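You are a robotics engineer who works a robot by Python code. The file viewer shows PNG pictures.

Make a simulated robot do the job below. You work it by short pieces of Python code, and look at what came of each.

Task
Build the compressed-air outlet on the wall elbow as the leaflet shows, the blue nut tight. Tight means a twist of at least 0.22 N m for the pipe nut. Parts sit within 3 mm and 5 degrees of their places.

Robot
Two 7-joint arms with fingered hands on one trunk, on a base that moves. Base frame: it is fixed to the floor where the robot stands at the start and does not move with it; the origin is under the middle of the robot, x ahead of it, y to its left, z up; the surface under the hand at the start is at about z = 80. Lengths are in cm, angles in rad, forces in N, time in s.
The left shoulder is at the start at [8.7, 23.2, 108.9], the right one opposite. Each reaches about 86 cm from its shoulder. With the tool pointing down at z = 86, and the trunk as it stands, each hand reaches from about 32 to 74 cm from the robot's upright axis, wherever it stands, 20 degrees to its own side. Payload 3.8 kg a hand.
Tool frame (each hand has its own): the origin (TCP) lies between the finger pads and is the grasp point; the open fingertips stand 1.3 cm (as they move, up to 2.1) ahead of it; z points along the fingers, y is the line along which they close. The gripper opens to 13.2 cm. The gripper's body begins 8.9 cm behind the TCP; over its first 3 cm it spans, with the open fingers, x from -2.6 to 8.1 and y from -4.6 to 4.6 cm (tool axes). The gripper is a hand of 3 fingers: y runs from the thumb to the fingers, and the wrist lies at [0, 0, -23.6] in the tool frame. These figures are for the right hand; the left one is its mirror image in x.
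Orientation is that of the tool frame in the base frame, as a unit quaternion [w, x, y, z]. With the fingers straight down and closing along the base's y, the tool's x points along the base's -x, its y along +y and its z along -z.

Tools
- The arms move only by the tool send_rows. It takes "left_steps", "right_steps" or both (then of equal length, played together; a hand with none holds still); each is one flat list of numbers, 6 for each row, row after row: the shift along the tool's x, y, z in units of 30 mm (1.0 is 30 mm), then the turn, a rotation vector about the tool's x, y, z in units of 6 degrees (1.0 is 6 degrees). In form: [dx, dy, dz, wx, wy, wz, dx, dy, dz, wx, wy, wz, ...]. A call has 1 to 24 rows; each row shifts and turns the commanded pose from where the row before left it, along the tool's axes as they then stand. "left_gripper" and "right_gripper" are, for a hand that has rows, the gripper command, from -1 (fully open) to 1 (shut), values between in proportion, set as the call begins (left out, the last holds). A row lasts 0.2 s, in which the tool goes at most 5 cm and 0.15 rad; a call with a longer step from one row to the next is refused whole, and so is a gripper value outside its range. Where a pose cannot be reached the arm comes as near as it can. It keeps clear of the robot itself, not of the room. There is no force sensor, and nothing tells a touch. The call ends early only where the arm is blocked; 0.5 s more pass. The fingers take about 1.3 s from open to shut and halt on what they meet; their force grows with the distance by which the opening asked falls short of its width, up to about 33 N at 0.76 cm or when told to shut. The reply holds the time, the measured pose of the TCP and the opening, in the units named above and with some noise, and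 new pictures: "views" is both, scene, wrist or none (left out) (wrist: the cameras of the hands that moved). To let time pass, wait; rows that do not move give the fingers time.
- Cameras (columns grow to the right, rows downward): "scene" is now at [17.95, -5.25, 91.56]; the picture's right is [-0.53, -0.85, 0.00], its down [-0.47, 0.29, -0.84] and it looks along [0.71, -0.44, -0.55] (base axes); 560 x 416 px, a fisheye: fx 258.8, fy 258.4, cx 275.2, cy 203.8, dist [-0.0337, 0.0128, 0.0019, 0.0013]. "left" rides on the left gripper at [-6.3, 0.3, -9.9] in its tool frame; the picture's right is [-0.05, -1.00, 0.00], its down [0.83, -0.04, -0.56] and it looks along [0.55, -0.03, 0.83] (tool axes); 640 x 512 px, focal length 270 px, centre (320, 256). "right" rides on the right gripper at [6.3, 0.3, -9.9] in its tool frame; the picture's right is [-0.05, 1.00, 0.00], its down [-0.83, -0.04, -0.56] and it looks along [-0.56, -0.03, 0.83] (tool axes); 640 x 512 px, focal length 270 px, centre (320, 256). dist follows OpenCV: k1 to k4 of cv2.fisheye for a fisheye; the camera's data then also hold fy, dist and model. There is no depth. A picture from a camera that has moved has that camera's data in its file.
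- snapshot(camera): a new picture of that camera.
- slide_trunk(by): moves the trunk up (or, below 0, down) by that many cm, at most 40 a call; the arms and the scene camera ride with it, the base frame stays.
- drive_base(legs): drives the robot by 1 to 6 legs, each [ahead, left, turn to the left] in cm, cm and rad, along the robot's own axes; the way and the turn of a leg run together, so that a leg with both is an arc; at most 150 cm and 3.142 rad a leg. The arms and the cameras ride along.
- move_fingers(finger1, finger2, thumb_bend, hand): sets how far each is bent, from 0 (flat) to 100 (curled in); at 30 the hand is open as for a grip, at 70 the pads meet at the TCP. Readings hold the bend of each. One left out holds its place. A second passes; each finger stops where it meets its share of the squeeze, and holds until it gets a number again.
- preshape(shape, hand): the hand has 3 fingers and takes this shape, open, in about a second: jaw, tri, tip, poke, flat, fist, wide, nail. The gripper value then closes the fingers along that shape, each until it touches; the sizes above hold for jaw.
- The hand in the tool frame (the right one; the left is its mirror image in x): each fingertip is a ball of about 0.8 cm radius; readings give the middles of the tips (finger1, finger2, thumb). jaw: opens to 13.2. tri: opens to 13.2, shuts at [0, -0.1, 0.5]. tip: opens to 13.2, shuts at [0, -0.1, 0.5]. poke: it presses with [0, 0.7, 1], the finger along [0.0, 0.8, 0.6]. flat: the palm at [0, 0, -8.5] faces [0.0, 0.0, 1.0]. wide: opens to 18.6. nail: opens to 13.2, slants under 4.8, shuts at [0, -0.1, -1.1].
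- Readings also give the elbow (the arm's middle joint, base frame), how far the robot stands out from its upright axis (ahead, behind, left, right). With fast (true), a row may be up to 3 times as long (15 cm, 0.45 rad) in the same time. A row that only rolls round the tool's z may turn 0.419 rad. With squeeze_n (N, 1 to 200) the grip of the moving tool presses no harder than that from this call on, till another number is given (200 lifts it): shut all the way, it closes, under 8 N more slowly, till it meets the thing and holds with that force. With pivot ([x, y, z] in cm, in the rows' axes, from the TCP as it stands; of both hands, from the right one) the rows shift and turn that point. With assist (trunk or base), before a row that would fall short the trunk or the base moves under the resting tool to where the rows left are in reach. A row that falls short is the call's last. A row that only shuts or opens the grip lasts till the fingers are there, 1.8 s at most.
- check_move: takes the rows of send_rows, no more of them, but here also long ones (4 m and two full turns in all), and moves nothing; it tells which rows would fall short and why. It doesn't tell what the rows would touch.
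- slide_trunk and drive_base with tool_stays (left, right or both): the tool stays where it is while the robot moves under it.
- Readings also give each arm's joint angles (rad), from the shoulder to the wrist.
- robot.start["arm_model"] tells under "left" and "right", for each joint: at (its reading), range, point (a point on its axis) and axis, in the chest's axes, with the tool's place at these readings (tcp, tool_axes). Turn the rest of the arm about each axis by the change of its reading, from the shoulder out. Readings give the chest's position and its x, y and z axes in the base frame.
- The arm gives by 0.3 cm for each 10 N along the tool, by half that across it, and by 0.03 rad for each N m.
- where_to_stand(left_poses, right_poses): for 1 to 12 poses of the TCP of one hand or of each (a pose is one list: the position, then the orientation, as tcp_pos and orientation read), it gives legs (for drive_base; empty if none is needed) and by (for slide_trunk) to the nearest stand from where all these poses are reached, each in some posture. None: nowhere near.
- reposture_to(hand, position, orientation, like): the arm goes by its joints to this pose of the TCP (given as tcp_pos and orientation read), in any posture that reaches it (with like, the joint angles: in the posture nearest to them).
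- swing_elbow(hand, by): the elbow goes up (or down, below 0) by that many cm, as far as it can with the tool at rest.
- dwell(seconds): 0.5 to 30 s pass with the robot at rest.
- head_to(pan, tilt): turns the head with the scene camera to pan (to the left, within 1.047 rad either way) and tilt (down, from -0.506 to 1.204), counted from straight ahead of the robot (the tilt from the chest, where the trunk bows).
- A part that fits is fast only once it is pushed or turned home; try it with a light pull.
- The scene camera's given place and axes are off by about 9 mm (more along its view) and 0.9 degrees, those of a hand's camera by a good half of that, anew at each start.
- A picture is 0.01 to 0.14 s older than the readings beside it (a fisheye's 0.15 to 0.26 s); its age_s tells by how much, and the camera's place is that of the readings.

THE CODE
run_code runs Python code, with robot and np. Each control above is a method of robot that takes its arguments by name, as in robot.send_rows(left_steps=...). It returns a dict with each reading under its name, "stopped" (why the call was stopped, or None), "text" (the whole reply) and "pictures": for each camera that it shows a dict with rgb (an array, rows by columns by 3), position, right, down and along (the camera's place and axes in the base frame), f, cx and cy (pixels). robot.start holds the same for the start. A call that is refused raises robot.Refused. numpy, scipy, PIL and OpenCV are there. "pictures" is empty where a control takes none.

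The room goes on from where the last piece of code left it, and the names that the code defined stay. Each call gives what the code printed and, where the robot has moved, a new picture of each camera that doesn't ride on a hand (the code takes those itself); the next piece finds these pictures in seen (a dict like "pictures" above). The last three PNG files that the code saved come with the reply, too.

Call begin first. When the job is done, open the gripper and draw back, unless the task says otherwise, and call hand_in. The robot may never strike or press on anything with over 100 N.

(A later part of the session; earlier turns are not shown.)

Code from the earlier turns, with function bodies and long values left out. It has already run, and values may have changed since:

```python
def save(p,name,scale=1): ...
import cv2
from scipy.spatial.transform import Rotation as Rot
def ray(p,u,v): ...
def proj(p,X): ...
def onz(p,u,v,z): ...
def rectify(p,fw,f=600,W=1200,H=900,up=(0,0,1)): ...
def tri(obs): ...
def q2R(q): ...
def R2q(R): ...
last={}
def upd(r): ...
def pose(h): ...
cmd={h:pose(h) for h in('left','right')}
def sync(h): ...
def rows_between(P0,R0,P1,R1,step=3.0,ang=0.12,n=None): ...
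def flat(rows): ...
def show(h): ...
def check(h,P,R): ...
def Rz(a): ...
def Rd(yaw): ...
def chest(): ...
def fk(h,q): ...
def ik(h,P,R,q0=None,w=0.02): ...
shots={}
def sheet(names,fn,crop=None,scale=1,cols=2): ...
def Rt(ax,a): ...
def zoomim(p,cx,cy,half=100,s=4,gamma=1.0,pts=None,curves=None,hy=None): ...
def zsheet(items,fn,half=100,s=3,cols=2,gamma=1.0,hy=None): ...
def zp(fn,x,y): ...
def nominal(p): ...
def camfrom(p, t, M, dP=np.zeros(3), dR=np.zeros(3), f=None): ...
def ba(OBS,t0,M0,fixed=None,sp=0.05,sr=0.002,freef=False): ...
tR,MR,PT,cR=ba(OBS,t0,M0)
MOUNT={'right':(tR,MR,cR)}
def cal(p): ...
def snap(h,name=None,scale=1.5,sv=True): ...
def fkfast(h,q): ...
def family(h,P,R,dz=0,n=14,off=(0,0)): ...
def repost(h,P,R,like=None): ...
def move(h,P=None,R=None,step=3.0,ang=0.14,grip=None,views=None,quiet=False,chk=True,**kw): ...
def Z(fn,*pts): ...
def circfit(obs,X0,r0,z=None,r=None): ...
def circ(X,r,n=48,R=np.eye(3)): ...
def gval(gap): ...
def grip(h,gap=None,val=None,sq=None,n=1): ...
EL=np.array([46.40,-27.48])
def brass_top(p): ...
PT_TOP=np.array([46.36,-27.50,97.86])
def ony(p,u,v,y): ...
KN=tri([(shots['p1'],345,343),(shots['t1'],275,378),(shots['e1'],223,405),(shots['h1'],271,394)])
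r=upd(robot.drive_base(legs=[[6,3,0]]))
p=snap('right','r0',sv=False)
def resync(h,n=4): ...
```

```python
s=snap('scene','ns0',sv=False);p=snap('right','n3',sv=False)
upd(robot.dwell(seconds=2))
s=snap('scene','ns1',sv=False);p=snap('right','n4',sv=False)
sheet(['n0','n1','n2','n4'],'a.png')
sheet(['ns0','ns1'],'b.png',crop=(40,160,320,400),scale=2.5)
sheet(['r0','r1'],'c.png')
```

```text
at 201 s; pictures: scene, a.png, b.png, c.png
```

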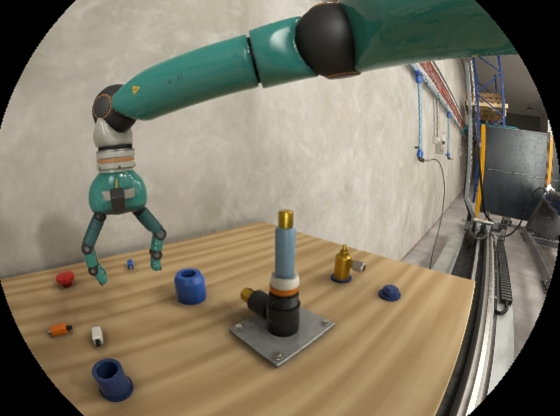

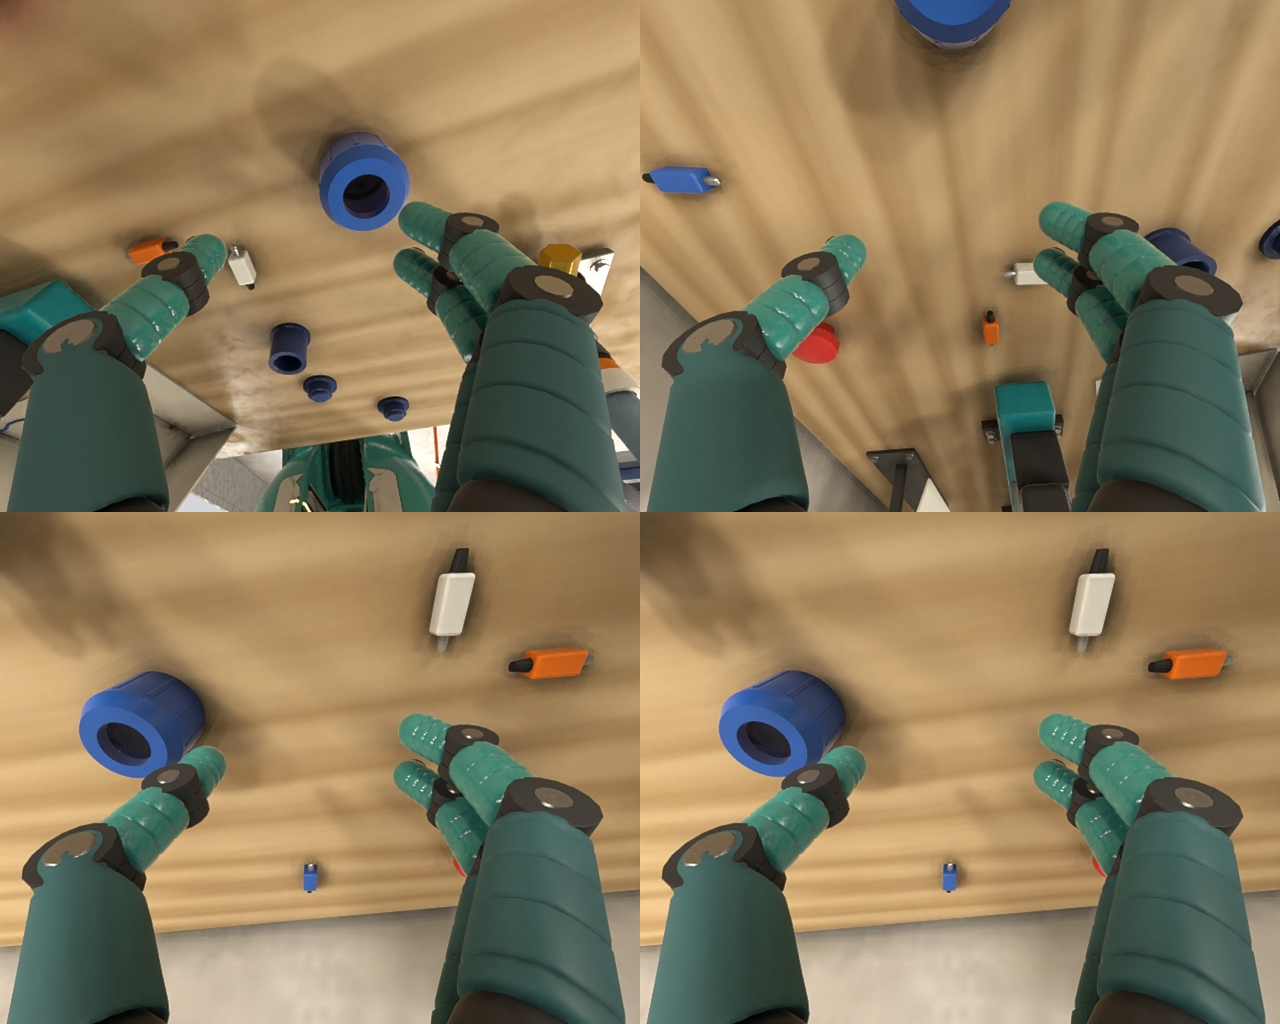

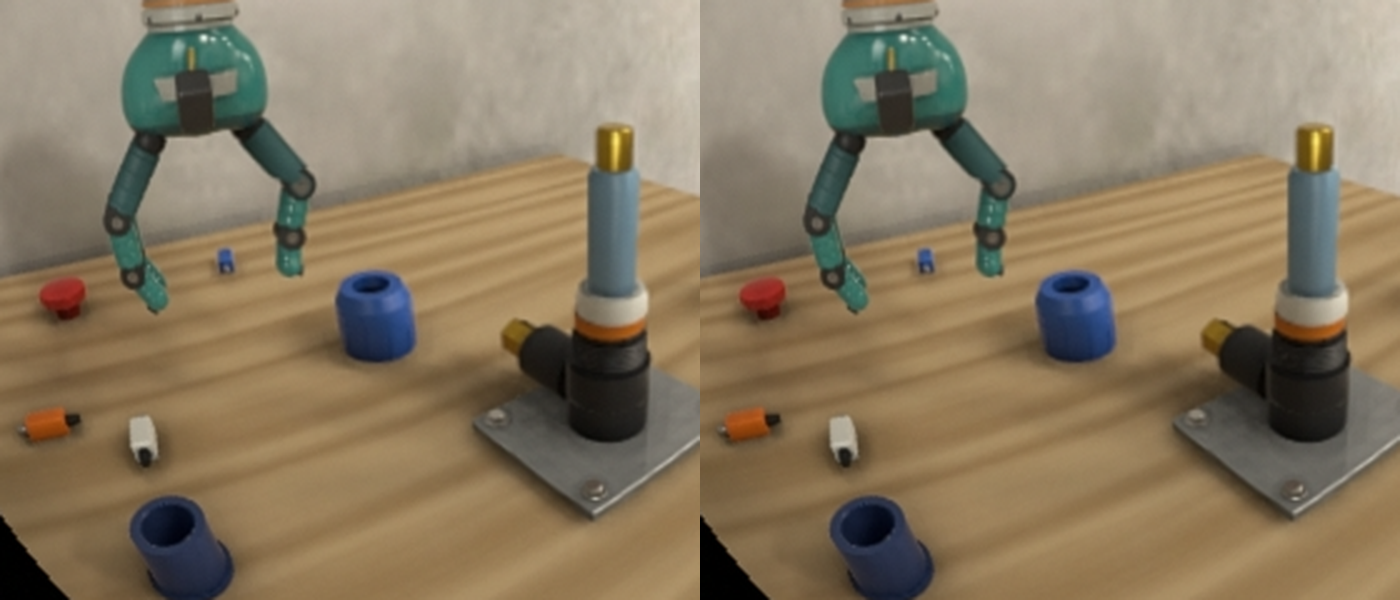

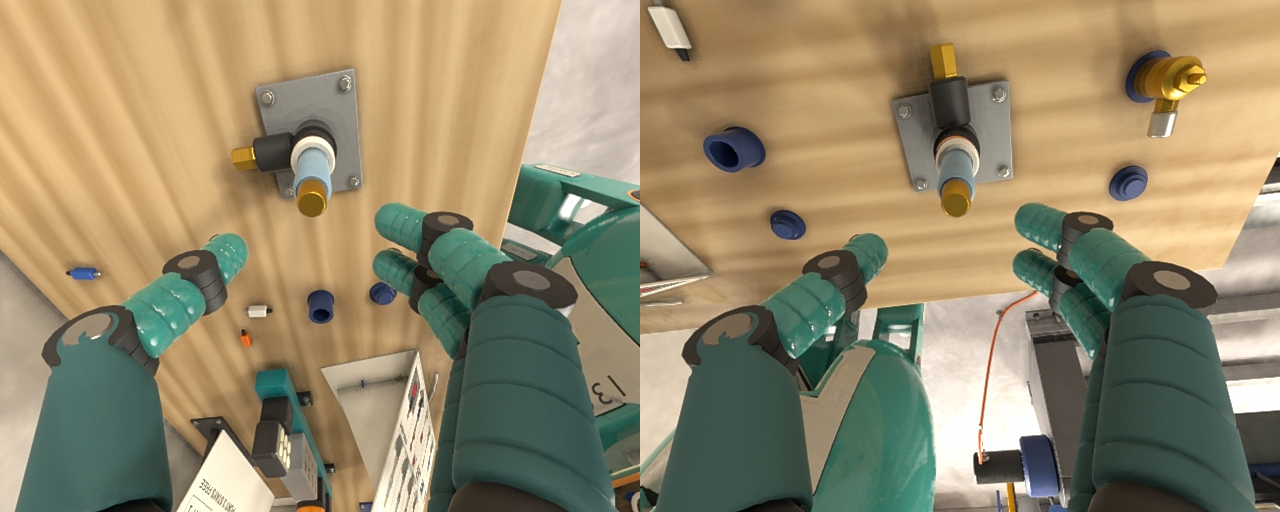

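```python
print(onz(shots['n0'],366,195,85).round(2),onz(shots['n4'],125,228,85).round(2))
N0=onz(shots['n4'],125,228,85)
move('right',[62.3,-10,91],Rd(0))
move('right',[N0[0]-0.5,N0[1],90],Rd(0));snap('right','n0',sv=False)
move('right',[N0[0],N0[1],90],Rd(90));snap('right','n1',sv=False)
move('right',[N0[0],N0[1],90],Rd(170));snap('right','n2',sv=False)
zsheet([(n,*proj(shots[n],[N0[0],N0[1],83])) for n in['n0','n1','n2','n4']],'a.png',half=75,s=4,gamma=0.8)
```

```text
[ 63.22 -13.04  85.  ] [ 62.34 -19.48  85.  ]
right t 202.0 P [62.36 -9.75 91.22] err [0.06 0.25 0.22] rot err deg [ 0.34 -0.11  0.34] gap 7.45 stopped None
right t 203.1 P [ 61.89 -19.45  90.09] err [0.05 0.03 0.09] rot err deg [ 0.46 -0.11  0.34] gap 7.47 stopped None
right t 205.8 P [ 62.33 -19.35  89.98] err [-0.01  0.13 -0.02] rot err deg [0.08 0.41 0.  ] gap 7.47 stopped None
right t 208.2 P [ 62.33 -19.33  90.01] err [-0.01  0.15  0.01] rot err deg [ 0.11 -0.01  0.02] gap 7.47 stopped None
at 208 s; pictures: scene, a.png
```

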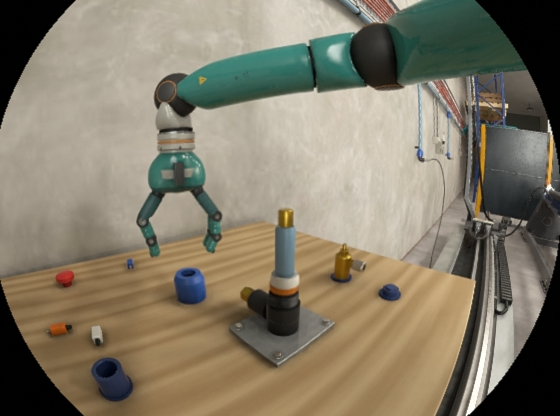

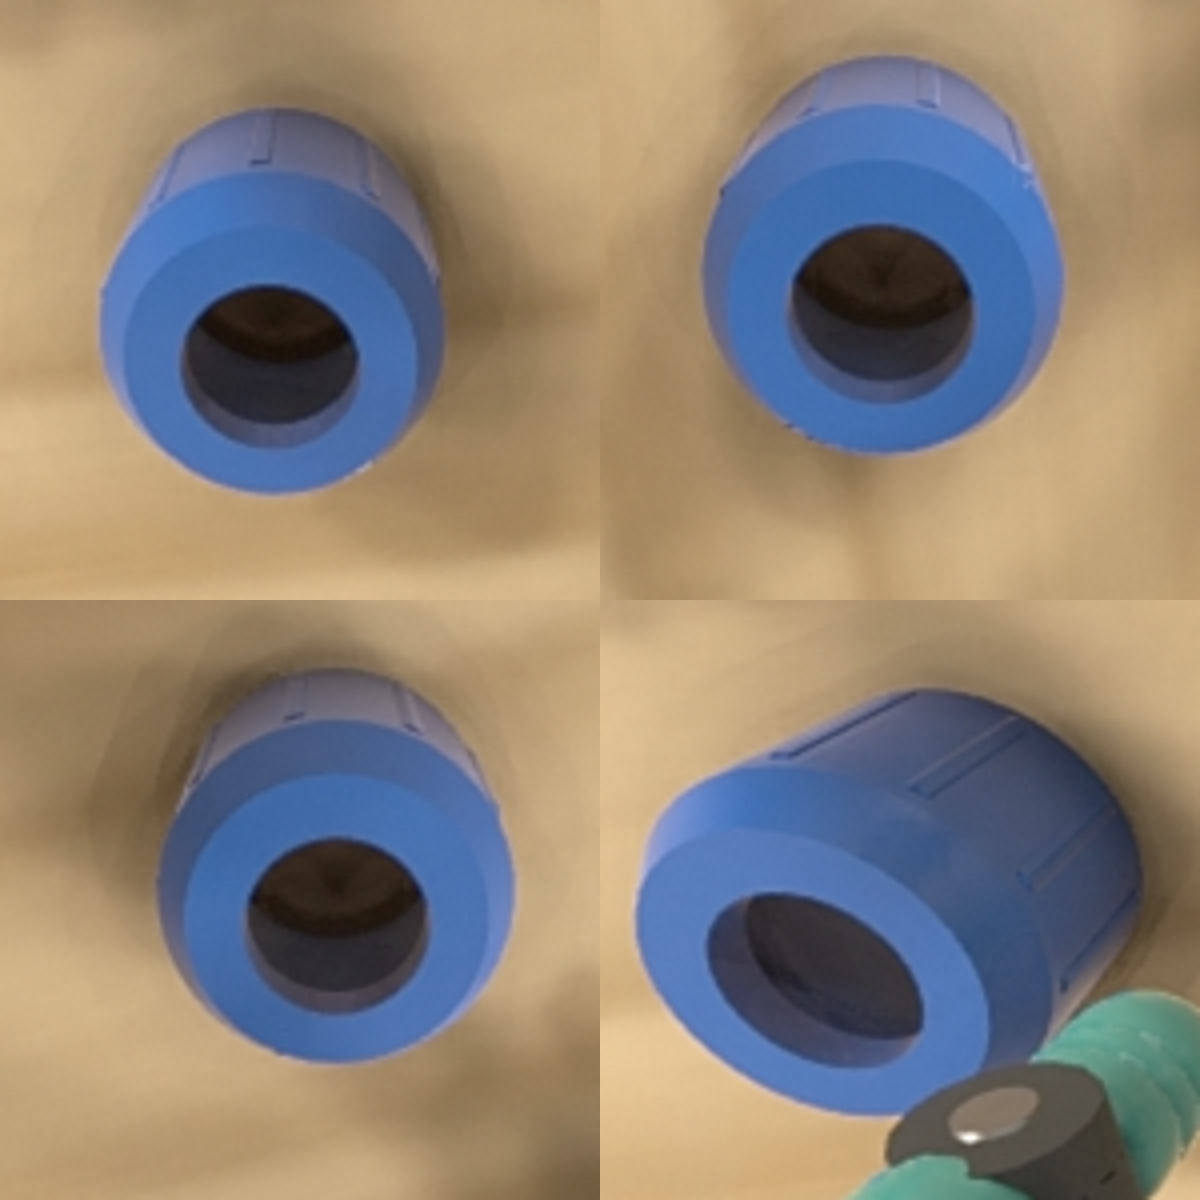

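```python
nh=circfit(Z('a.png',(271,284),(181,365),(360,365),(271,449),(882,224),(789,312),(975,312),(882,404),(338,837),(246,925),(430,925),(338,1015),(707,948),(785,892),(924,1020),(858,1067)),N0,1.3)
nt=circfit(Z('a.png',(272,225),(124,360),(417,360),(272,494),(883,159),(728,305),(1036,305),(882,455),(338,775),(184,920),(489,920),(338,1064),(636,915),(760,827),(990,1025),(890,1116)),N0,2.1)
nsd=circfit(Z('a.png',(272,171),(100,320),(444,320),(885,104),(702,272),(1064,272),(338,719),(157,885),(516,885),(780,767),(1052,975)),N0,2.6)
nb=circfit(Z('a.png',(275,107),(190,140),(360,138),(888,54),(800,88),(975,88),(335,667),(245,703),(425,700),(945,688),(1143,880),(1075,745)),N0,2.6,r=nsd[3])
zsheet([('o2',595,380),('ns1',285,295)],'a.png',half=45,hy=65,s=7,gamma=0.7)
```

```text
circle [ 62.596 -19.935  84.794   1.326] rms 0.081
circle [ 62.592 -19.923  84.79    2.168] rms 0.08
circle [ 62.594 -19.957  83.86    2.65 ] rms 0.073
circle [ 62.581 -19.904  80.09    2.65 ] rms 0.083
at 208 s; pictures: a.png
```

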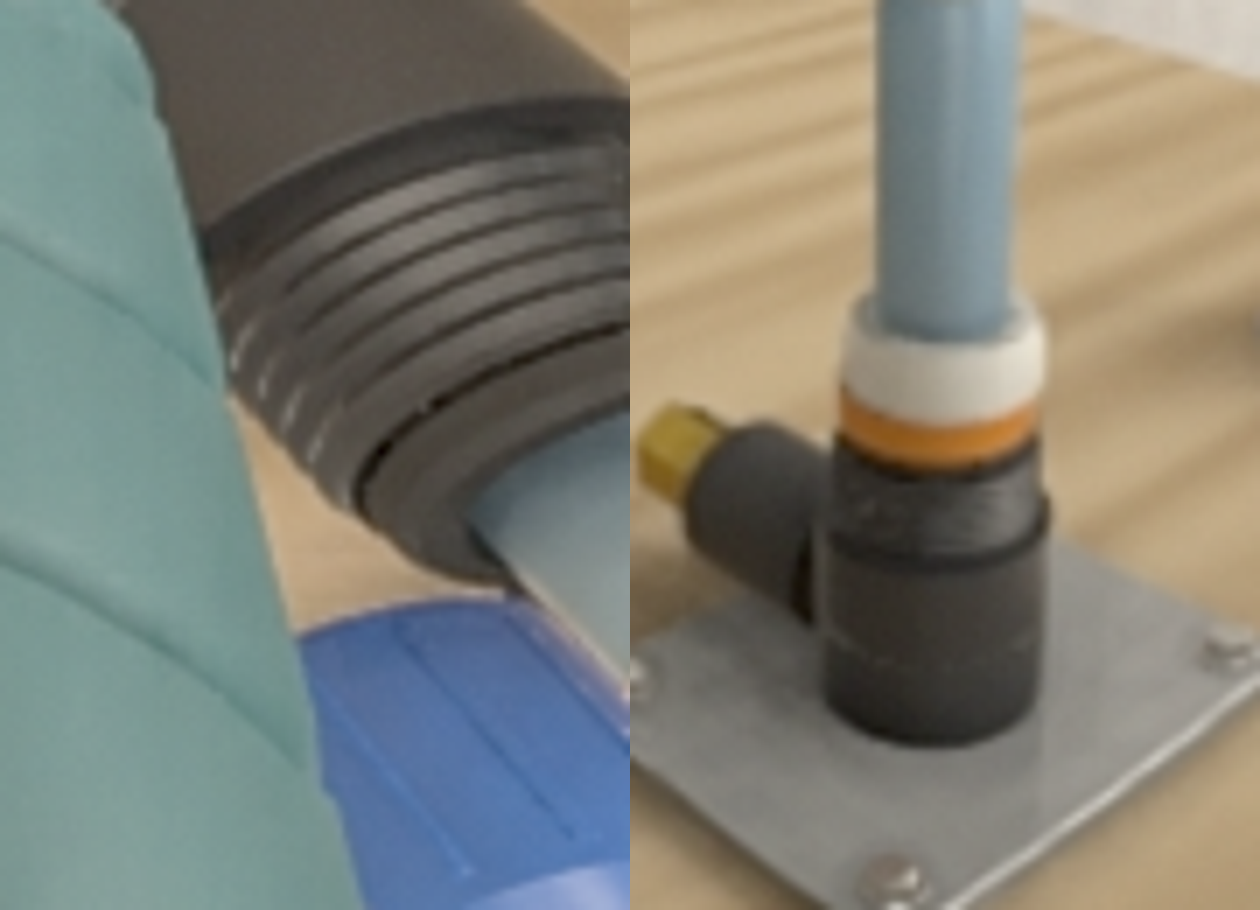

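```python
N=np.array([62.59,-19.94]);R=Rd(60);off=-0.12*R[:,1]
move('right',np.r_[N,88.5]+off,R)
p=snap('right','n5',sv=False)
cv_=lambda p:dict(curves=[proj(p,circ(np.r_[N,84.79],1.326)),proj(p,circ(np.r_[N,83.86],2.65))])
zsheet([('n5',315,215,cv_(p))],'a.png',half=130,hy=90,s=4,cols=1)
```

```text
right t 211.5 P [ 62.82 -20.01  88.47] err [ 0.13 -0.01 -0.03] rot err deg [ 0.35  0.07 -0.41] gap 7.47 stopped None
at 211 s; pictures: scene, a.png
```

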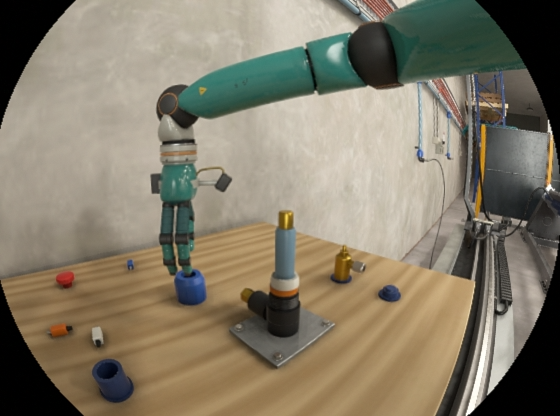

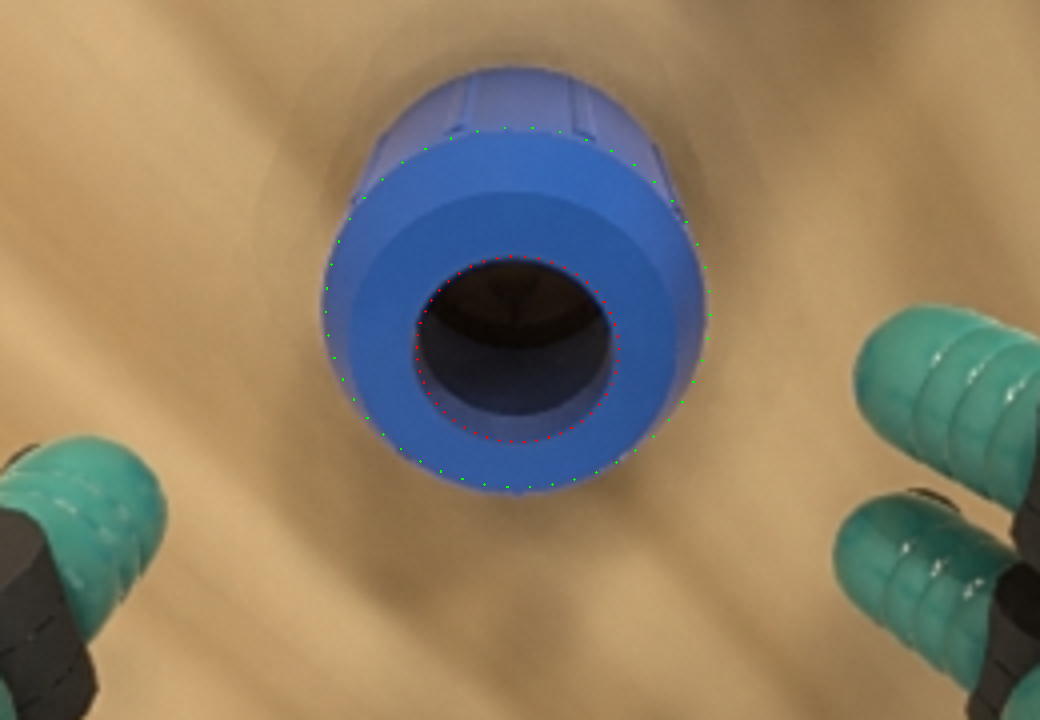

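```python
move('right',np.r_[N,83.75]+off-0.06*R[:,1],R,step=1.2)
p=snap('right','n6',sv=False);print(p['tcp'][0])
def bluec(p):
    a=p['rgb'].astype(int);m=(a[...,2]>a[...,0]+40)&(a[...,2]>a[...,1]+25)
    n,l,st,c=cv2.connectedComponentsWithStats(m.astype(np.uint8));i=1+np.argmax(st[1:,4]);return st[i],c[i].round(1)
st,c=bluec(p);print(st,c)
assert abs(c[0]-315)<8
grip('right',6.0,sq=7)
grip('right',val=1,sq=7)
grip('right',val=1,sq=12,n=2)
snap('right','n7',sv=False)
move('right',cmd['right'][0]+[0,0,3],step=1)
snap('right','n8',sv=False)
zsheet([('n6',315,245,cv_(p)),('n7',315,245),('n8',315,245)],'a.png',half=110,hy=100,s=3)
```

```text
right t 212.6 P [ 62.79 -19.84  83.74] err [ 0.04  0.19 -0.01] rot err deg [ 0.3   0.17 -0.25] gap 7.47 stopped None
[ 62.78293243 -19.85292358  83.7900382 ]
[  249   161   127   143 11362] [312.3 230.4]
grip gap 5.98 bend [52.0, 52.0, 51.0] tips [[1.21, 3.83, 0.51], [-1.25, 3.8, 0.51], [0.02, -3.87, 0.41]] None
grip gap 4.63 bend [55.0, 57.0, 56.0] tips [[1.19, 3.29, 0.54], [-1.24, 2.95, 0.48], [-0.03, -3.29, 0.34]] None
grip gap 4.47 bend [56.0, 57.0, 56.0] tips [[1.19, 3.29, 0.54], [-1.17, 2.92, 0.49], [0.08, -3.23, 0.39]] None
right t 216.3 P [ 62.75 -19.8   86.83] err [0.   0.23 0.08] rot err deg [ 0.1   0.06 -0.16] gap 4.52 stopped None
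at 216 s; pictures: scene, a.png
```

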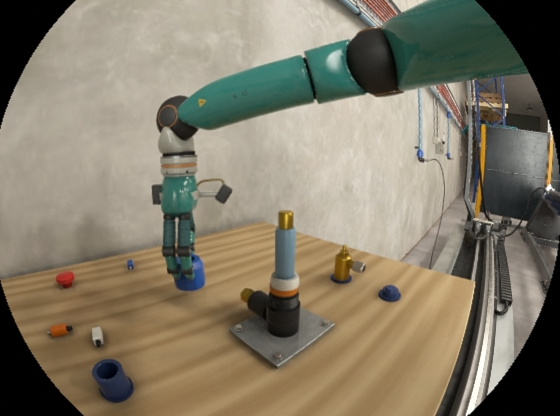

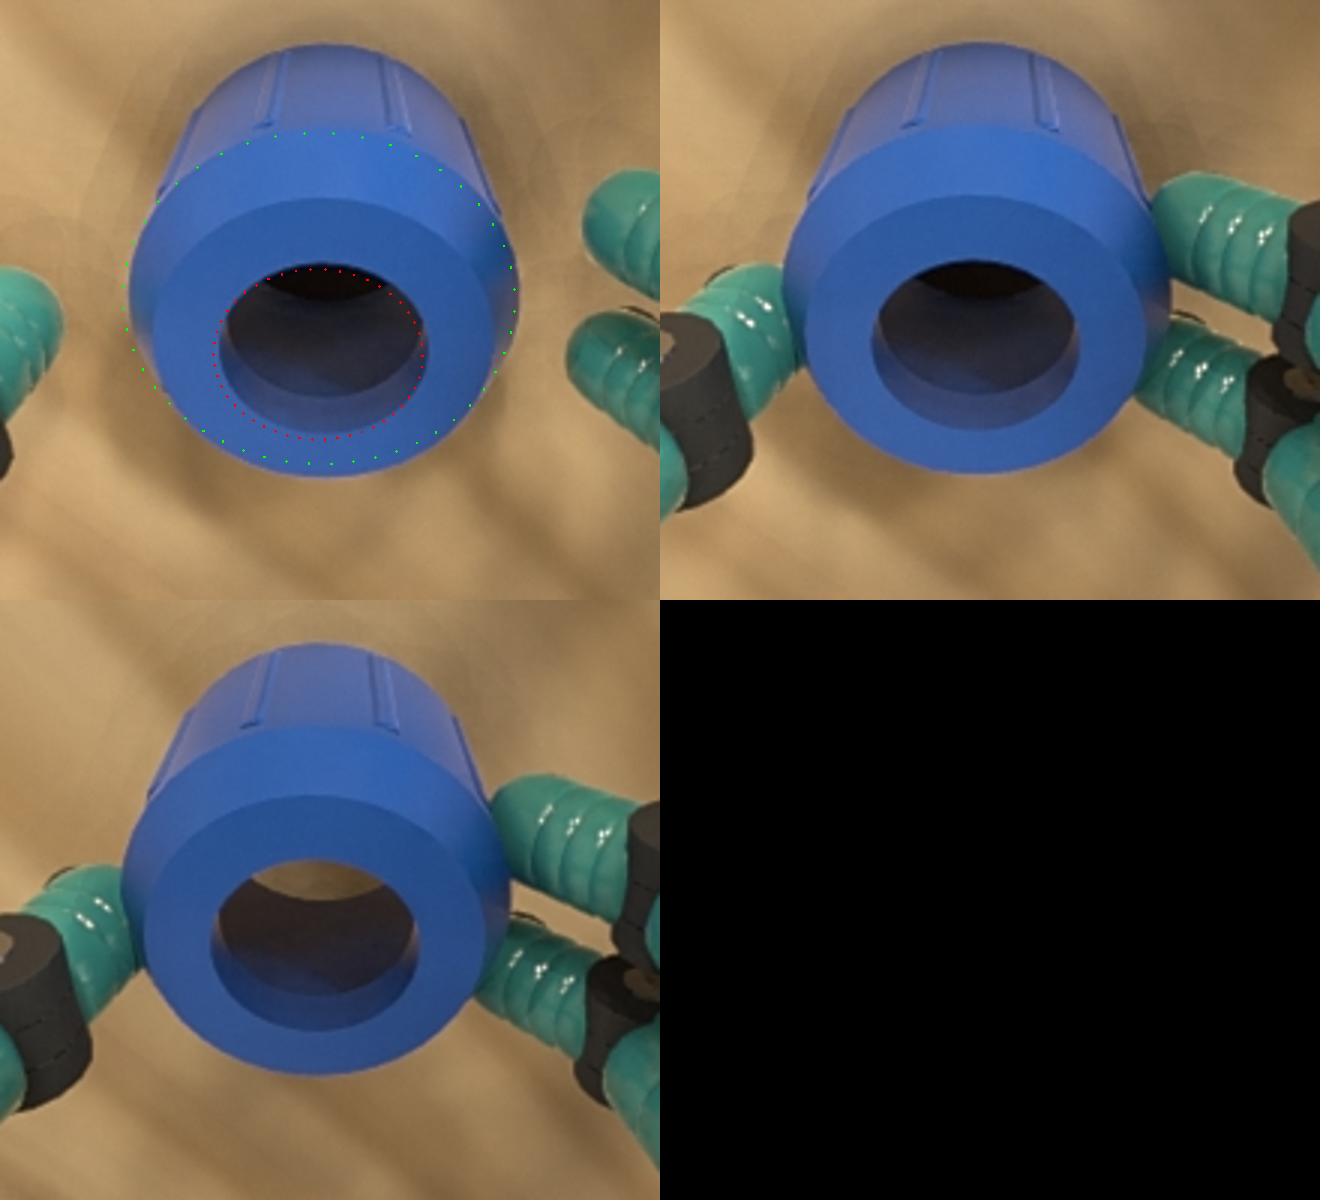

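```python
def toolcam(p):
    q=dict(p);t,M,c=MOUNT[p['hand']];q['position']=t;q['right'],q['down'],q['along']=M.T;return q
def ZT(fn,*pts): return [(toolcam(p),u,v) for p,u,v in Z(fn,*pts)]
h_=circfit(ZT('a.png',(315,859),(210,945),(421,945),(315,1031)),[0,0,-1],1.3,z=-1.0)
t_=circfit(ZT('a.png',(317,795),(144,930),(486,930),(315,1075)),[0,0,-1],2.1,z=-1.0)
s_=circfit(ZT('a.png',(318,727),(121,885),(511,885)),[0,0,-1],2.6,z=-0.07)
b_=circfit(ZT('a.png',(318,643),(225,675),(412,675)),[0,0,3.7],2.6,z=3.72,r=2.65)
move('right',[62,-20,104.5],step=3)
off=-(R@[h_[0],h_[1],0])
AX=np.array([46.36,-27.50])
move('right',np.r_[AX,104.5]+off,step=2.5)
move('right',np.r_[AX,102.5]+off,step=1)
p=snap('right','n9',sv=False);s=snap('scene','ns9',sv=False)
zsheet([('n9',315,225),('ns9',286,200)],'a.png',half=80,hy=100,s=4)
```

```text
circle [ 0.319  0.104 -1.     1.323] rms 0.004
circle [ 0.318  0.103 -1.     2.136] rms 0.006
circle [ 0.266  0.09  -0.07   2.63 ] rms 0.0
circle [0.23  0.056 3.72  2.65 ] rms 0.015
right t 218.0 P [ 62.12 -20.01 104.24] err [ 0.12 -0.01 -0.26] rot err deg [ 0.26  0.02 -0.16] gap 4.52 stopped None
right t 219.9 P [ 46.71 -27.26 104.41] err [ 0.1   0.02 -0.09] rot err deg [ 0.26  0.02 -0.25] gap 4.52 stopped None
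right t 220.7 P [ 46.81 -27.21 102.45] err [ 0.2   0.07 -0.05] rot err deg [ 0.2   0.11 -0.25] gap 4.52 stopped None
at 221 s; pictures: scene, a.png
```

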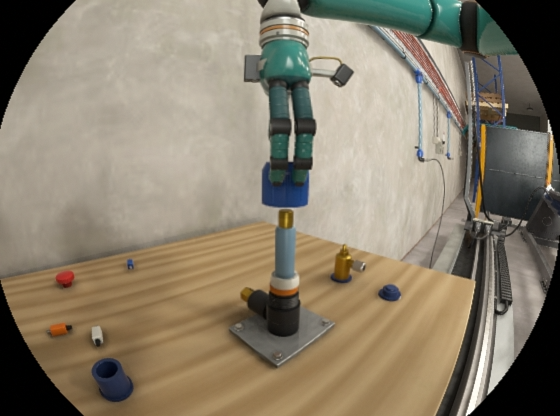

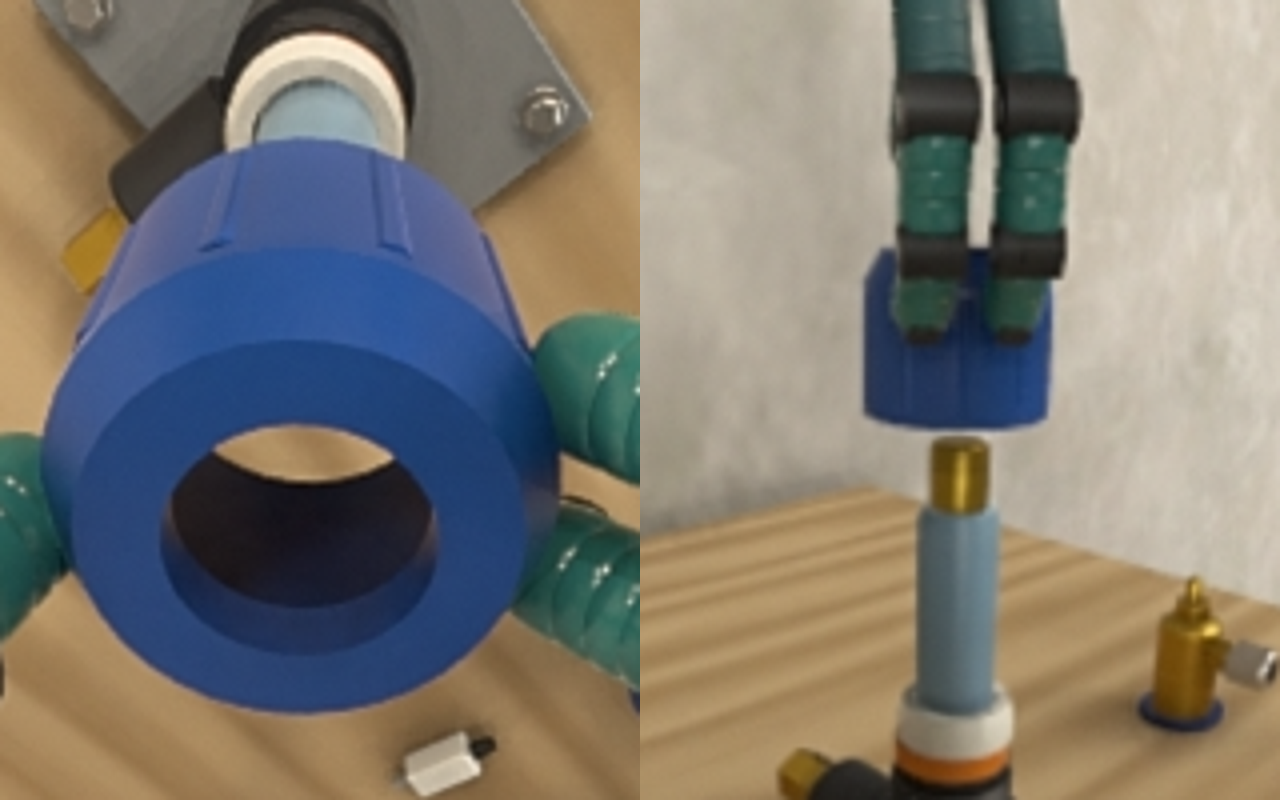

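```python
move('right',cmd['right'][0]+0.1*R[:,0]+[0,0,-4.3],step=1)
p=snap('right','n10',sv=False);s=snap('scene','ns10',sv=False)
zsheet([('n10',315,225),('ns10',286,240)],'a.png',half=80,hy=100,s=4,gamma=0.7)
```

```text
right t 222.1 P [ 46.63 -27.27  98.25] err [0.07 0.09 0.05] rot err deg [ 0.2   0.11 -0.25] gap 4.52 stopped None
at 222 s; pictures: scene, a.png
```

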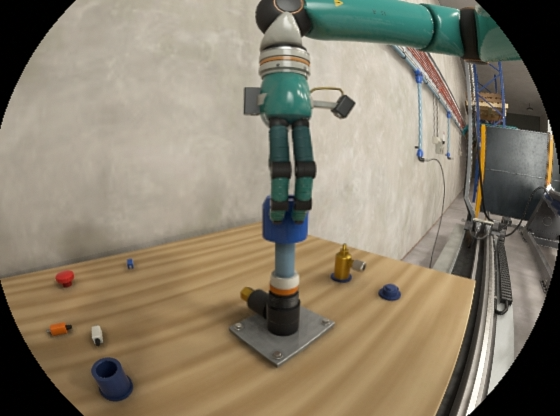

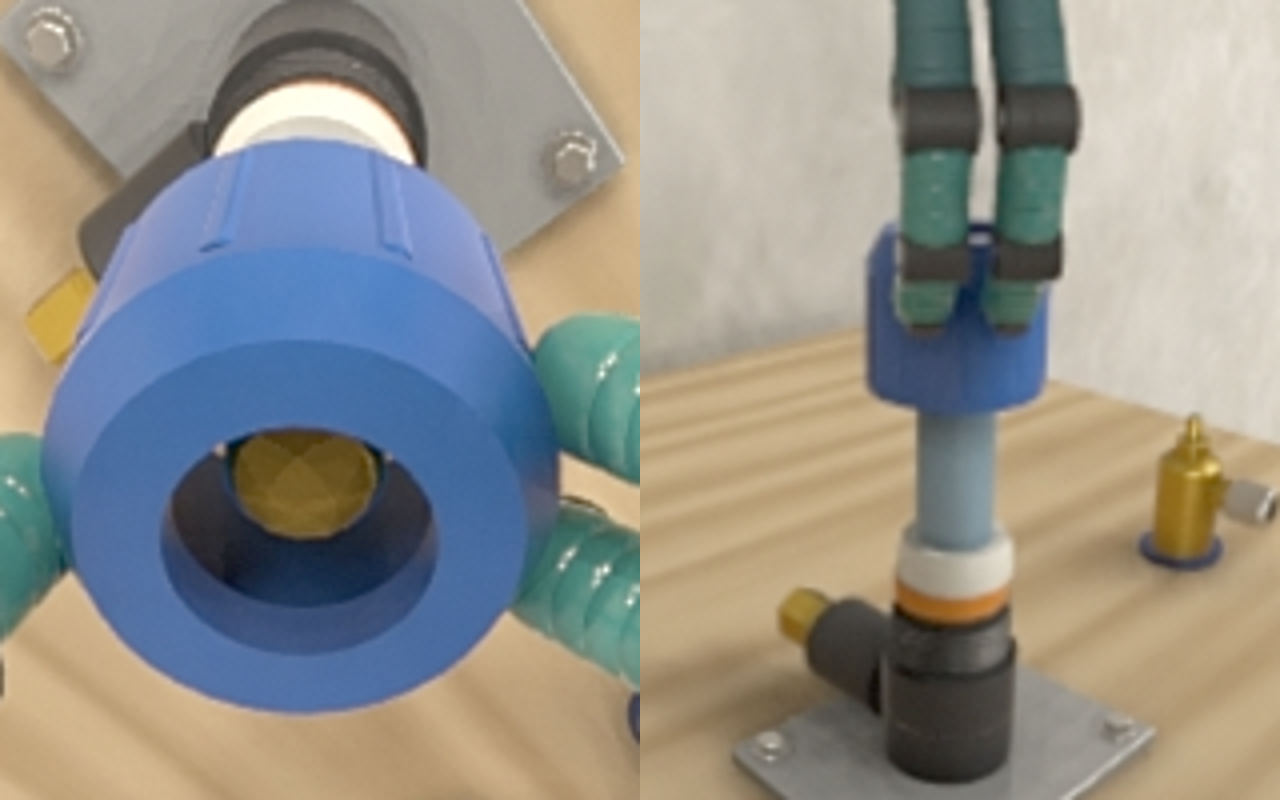

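```python
def nutstate(p):
    a=p['rgb'].astype(int);m=(a[...,2]>a[...,0]+45)&(a[...,2]>a[...,1]+30)
    m=m[120:300,230:400];col=m[:,75:95].mean(1)>0.6;top=np.argmax(col)+120
    row=m[115:125].mean(0)>0.5;xs=np.where(row)[0]+230
    return int(top),int(xs.min()),int(xs.max())
print(nutstate(p))
x0,y0=cmd['right'][0][:2]
for z in [96.4,95.2,94.0,93.0,92.2,91.6,91.1,90.7,90.4,90.1]:
    move('right',[x0,y0,z],step=0.5,quiet=True)
    p=snap('right','n11',sv=False);ns_=nutstate(p);print(z,(p['tcp'][0]-cmd['right'][0]).round(2),ns_,last['right_finger_gap'])
    if p['tcp'][0][2]-z>0.25 or abs(ns_[0]-160)>3: break
s=snap('scene','ns11',sv=False)
zsheet([('n11',315,225),('ns11',286,280)],'a.png',half=80,hy=100,s=4,gamma=0.7)
```

```text
(160, 246, 370)
96.4 [0.13 0.08 0.03] (161, 247, 371) 4.52
95.2 [0.16 0.   0.04] (161, 247, 372) 4.52
94.0 [-0.02  0.11  0.12] (159, 246, 373) 4.52
93.0 [0.06 0.05 0.11] (160, 246, 373) 4.52
92.2 [0.07 0.05 0.14] (160, 246, 373) 4.52
91.6 [0.1 0.1 0.1] (159, 246, 373) 4.52
91.1 [0.18 0.05 0.07] (159, 246, 373) 4.52
90.7 [ 0.13  0.11 -0.03] (159, 247, 373) 4.52
90.4 [0.08 0.03 0.17] (159, 247, 374) 4.56
90.1 [0.05 0.04 0.32] (159, 247, 374) 4.57
at 230 s; pictures: scene, a.png
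```

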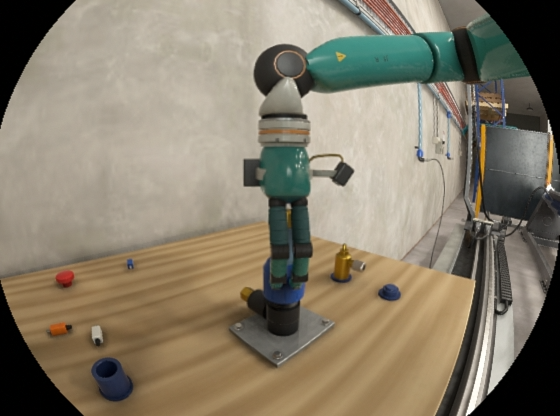

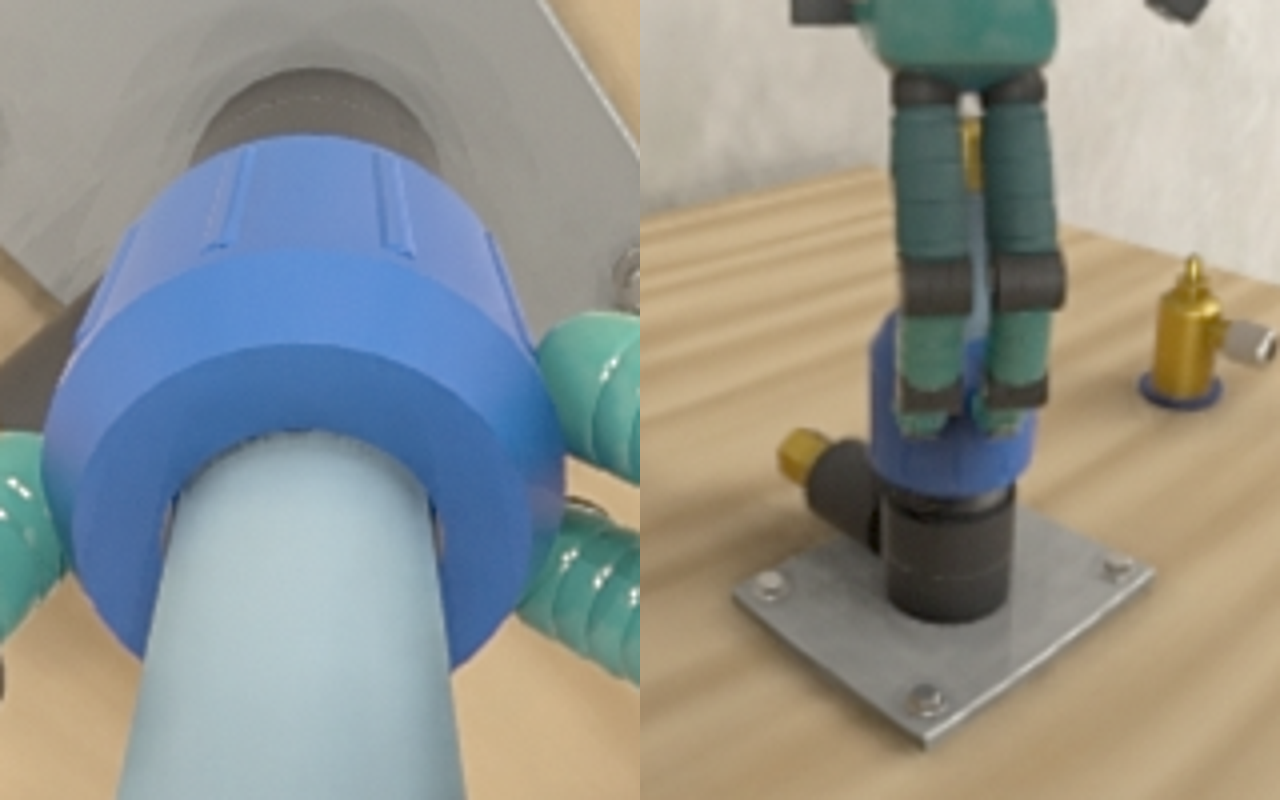

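```python
print(last["right joints allow a turn about the tool's z of"],last['right_joint angles'])
def twist(h,deg,dz=0,axis_tool=(0,0),per=8,**kw):
    """turn about the vertical through the tool point axis_tool; deg>0 is counter-clockwise from above"""
    P0,R0=cmd[h];a=np.array([axis_tool[0],axis_tool[1],0]);A=P0+R0@a
    n=int(np.ceil(abs(deg)/per));rows=[];Pp,Rp=P0,R0;poses=[]
    for i in range(1,n+1):
        Ri=Rz(deg*i/n)@R0;Pi=A-Ri@a+[0,0,dz*i/n]
        rows+=rows_between(Pp,Rp,Pi,Ri,n=1);Pp,Rp=Pi,Ri;poses.append((Pi,Ri))
    for i in range(0,n,24):
        a_={h+'_steps':flat(rows[i:i+24])}
        t=robot.check_move(**a_)['text']
        if not t.startswith('every row'): raise RuntimeError('check: '+t)
        r=upd(robot.send_rows(**a_,**kw))
        if r['stopped']:
            print('STOPPED',r['text']);sync(h);raise RuntimeError('stopped')
        cmd[h]=poses[min(i+24,n)-1]
    show(h)
def yaw(h): 
    R_=cmd[h][1];return np.degrees(np.arctan2(-R_[1,0],-R_[0,0]))
move('right',[x0-0.03,y0-0.05,90.6],step=0.5)
NA=(0.30,0.10)
twist('right',240,0,NA)
print(last["right joints allow a turn about the tool's z of"],last['right_joint angles'],yaw('right'))
p=snap('right','n12',sv=False);s=snap('scene','ns12',sv=False);print(nutstate(p))
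zsheet([('n12',315,225),('ns12',286,280)],'a.png',half=80,hy=100,s=4,gamma=0.7)
```

```text
[1.396, -4.538] [1.646, 1.361, -1.501, 2.054, -1.518, 1.292, 1.566]
right t 230.8 P [ 46.64 -27.29  90.62] err [0.11 0.12 0.02] rot err deg [ 0.2   0.11 -0.1 ] gap 4.52 stopped None
right t 237.5 P [ 46.73 -28.41  90.65] err [ 0.37 -0.48  0.05] rot err deg [-0.1   0.06 -1.08] gap 4.44 stopped None
[5.585, -0.349] [1.621, 1.382, -1.475, 2.053, -1.522, 1.309, -2.63] -60.000000000000036
(168, 251, 368)
at 237 s; pictures: scene, a.png
```

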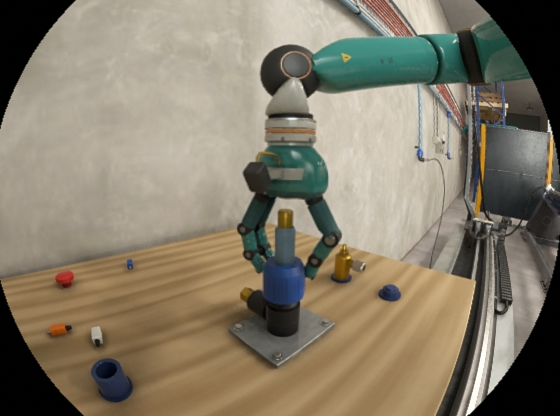

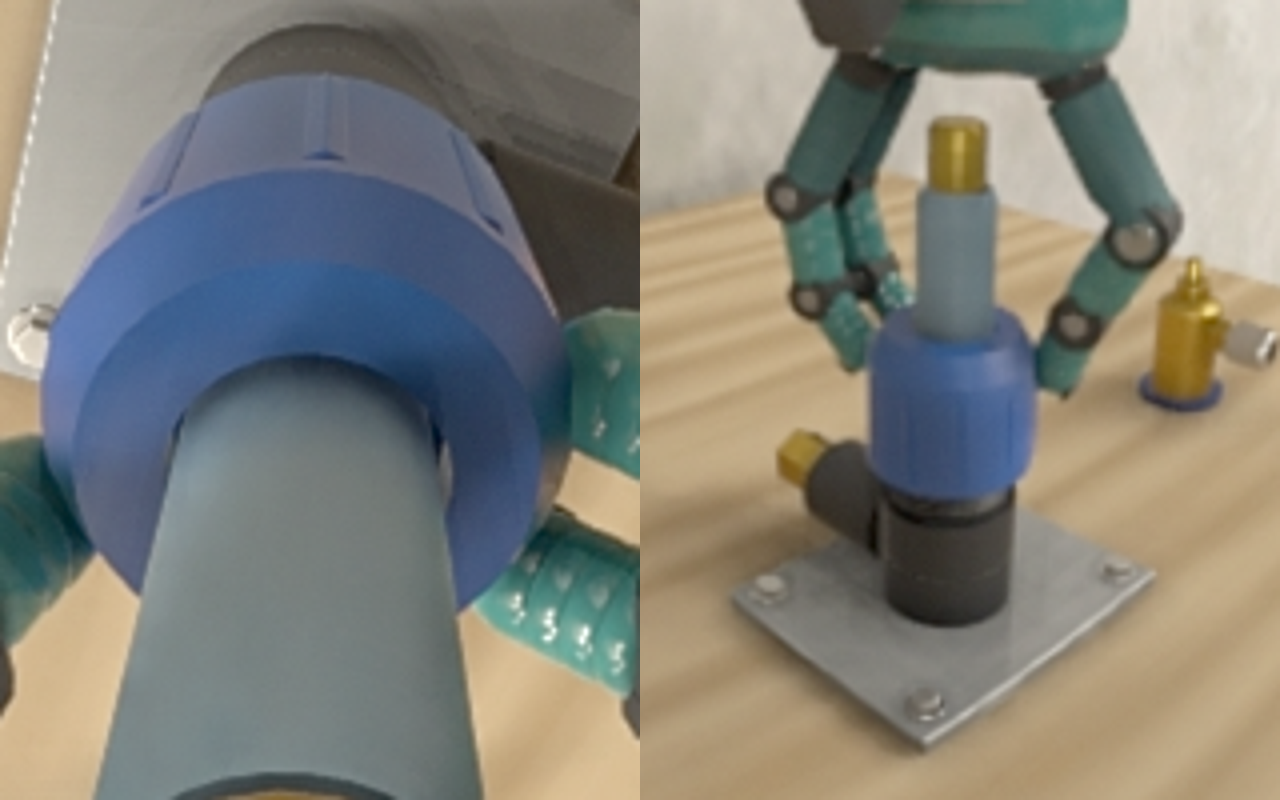

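```python
grip('right',7.2,n=3);show('right')
R=cmd['right'][1]
BIAS=np.array([0.08,0.05])
AXc=EL-BIAS
move('right',np.r_[AXc,90.4]-0.11*R[:,1],R)
p=snap('right','n13',sv=False);s=snap('scene','ns13',sv=False);print(nutstate(p))
zsheet([('n13',315,225,dict(curves=[proj(p,circ(np.r_[EL,90.45],2.65)),proj(p,circ(np.r_[EL,91.4],2.15)),proj(p,circ(np.r_[EL,86.65],2.65))])),('ns13',286,280)],'a.png',half=90,hy=100,s=4,gamma=0.7)
```

```text
grip gap 7.14 bend [48.0, 48.0, 48.0] tips [[1.16, 4.46, 0.48], [-1.22, 4.41, 0.51], [0.0, -4.47, 0.44]] None
right t 239.0 P [ 46.46 -27.85  90.68] err [0.1  0.08 0.08] rot err deg [ 0.17  0.3  -0.1 ] gap 7.14 stopped None
right t 239.5 P [ 46.33 -27.43  90.46] err [0.11 0.16 0.06] rot err deg [ 0.17  0.3  -0.1 ] gap 7.14 stopped None
(197, 249, 352)
at 240 s; pictures: scene, a.png
```

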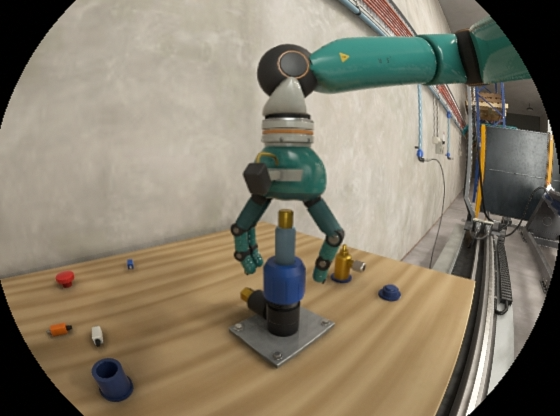

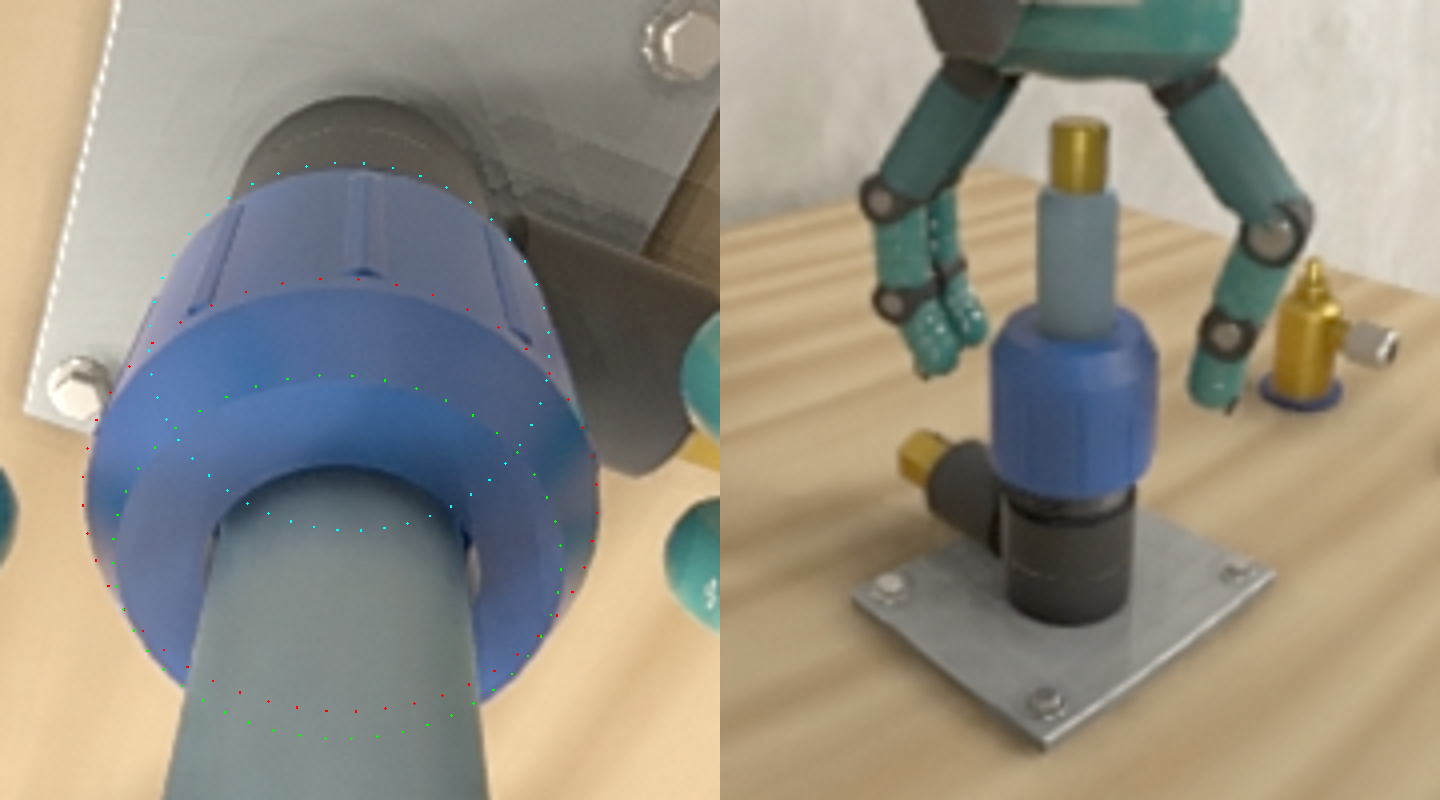

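```python
move('right',cmd['right'][0]+0.04*R[:,1]-0.05*R[:,0]+[0,0,-0.05])
grip('right',5.8,sq=7)
grip('right',val=1,sq=7)
grip('right',val=1,sq=12,n=2)
move('right',cmd['right'][0]+[0,0,-0.1])
p=snap('right','m0',sv=False)
NA=(0.0,0.1)
twist('right',-45,-0.04,NA)
p=snap('right','m1',sv=False)
twist('right',-45,-0.04,NA)
p=snap('right','m2',sv=False);snap('scene','ms2',sv=False)
zsheet([('m0',315,235),('m1',315,235),('m2',315,235),('ms2',286,280)],'a.png',half=90,hy=90,s=3,gamma=0.7)
```

```text
right t 239.8 P [ 46.33 -27.45  90.46] err [0.05 0.16 0.11] rot err deg [ 0.17  0.3  -0.1 ] gap 7.14 stopped None
grip gap 5.81 bend [52.0, 52.0, 52.0] tips [[1.25, 3.75, 0.52], [-1.21, 3.68, 0.43], [0.03, -3.8, 0.4]] None
grip gap 4.61 bend [56.0, 56.0, 56.0] tips [[1.15, 3.08, 0.58], [-1.17, 3.01, 0.45], [-0.02, -3.25, 0.41]] None
grip gap 4.56 bend [56.0, 56.0, 56.0] tips [[1.15, 3.08, 0.58], [-1.17, 3.01, 0.45], [-0.02, -3.25, 0.41]] None
right t 243.2 P [ 46.33 -27.47  90.46] err [0.05 0.14 0.21] rot err deg [ 0.17  0.3  -0.  ] gap 4.56 stopped None
right t 244.8 P [ 46.43 -27.34  90.29] err [0.16 0.19 0.08] rot err deg [ 0.25  0.05 -0.37] gap 4.55 stopped None
right t 246.4 P [ 46.47 -27.31  90.26] err [0.15 0.16 0.09] rot err deg [ 0.03 -0.11  0.13] gap 4.52 stopped None
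at 246 s; pictures: scene, a.png
```

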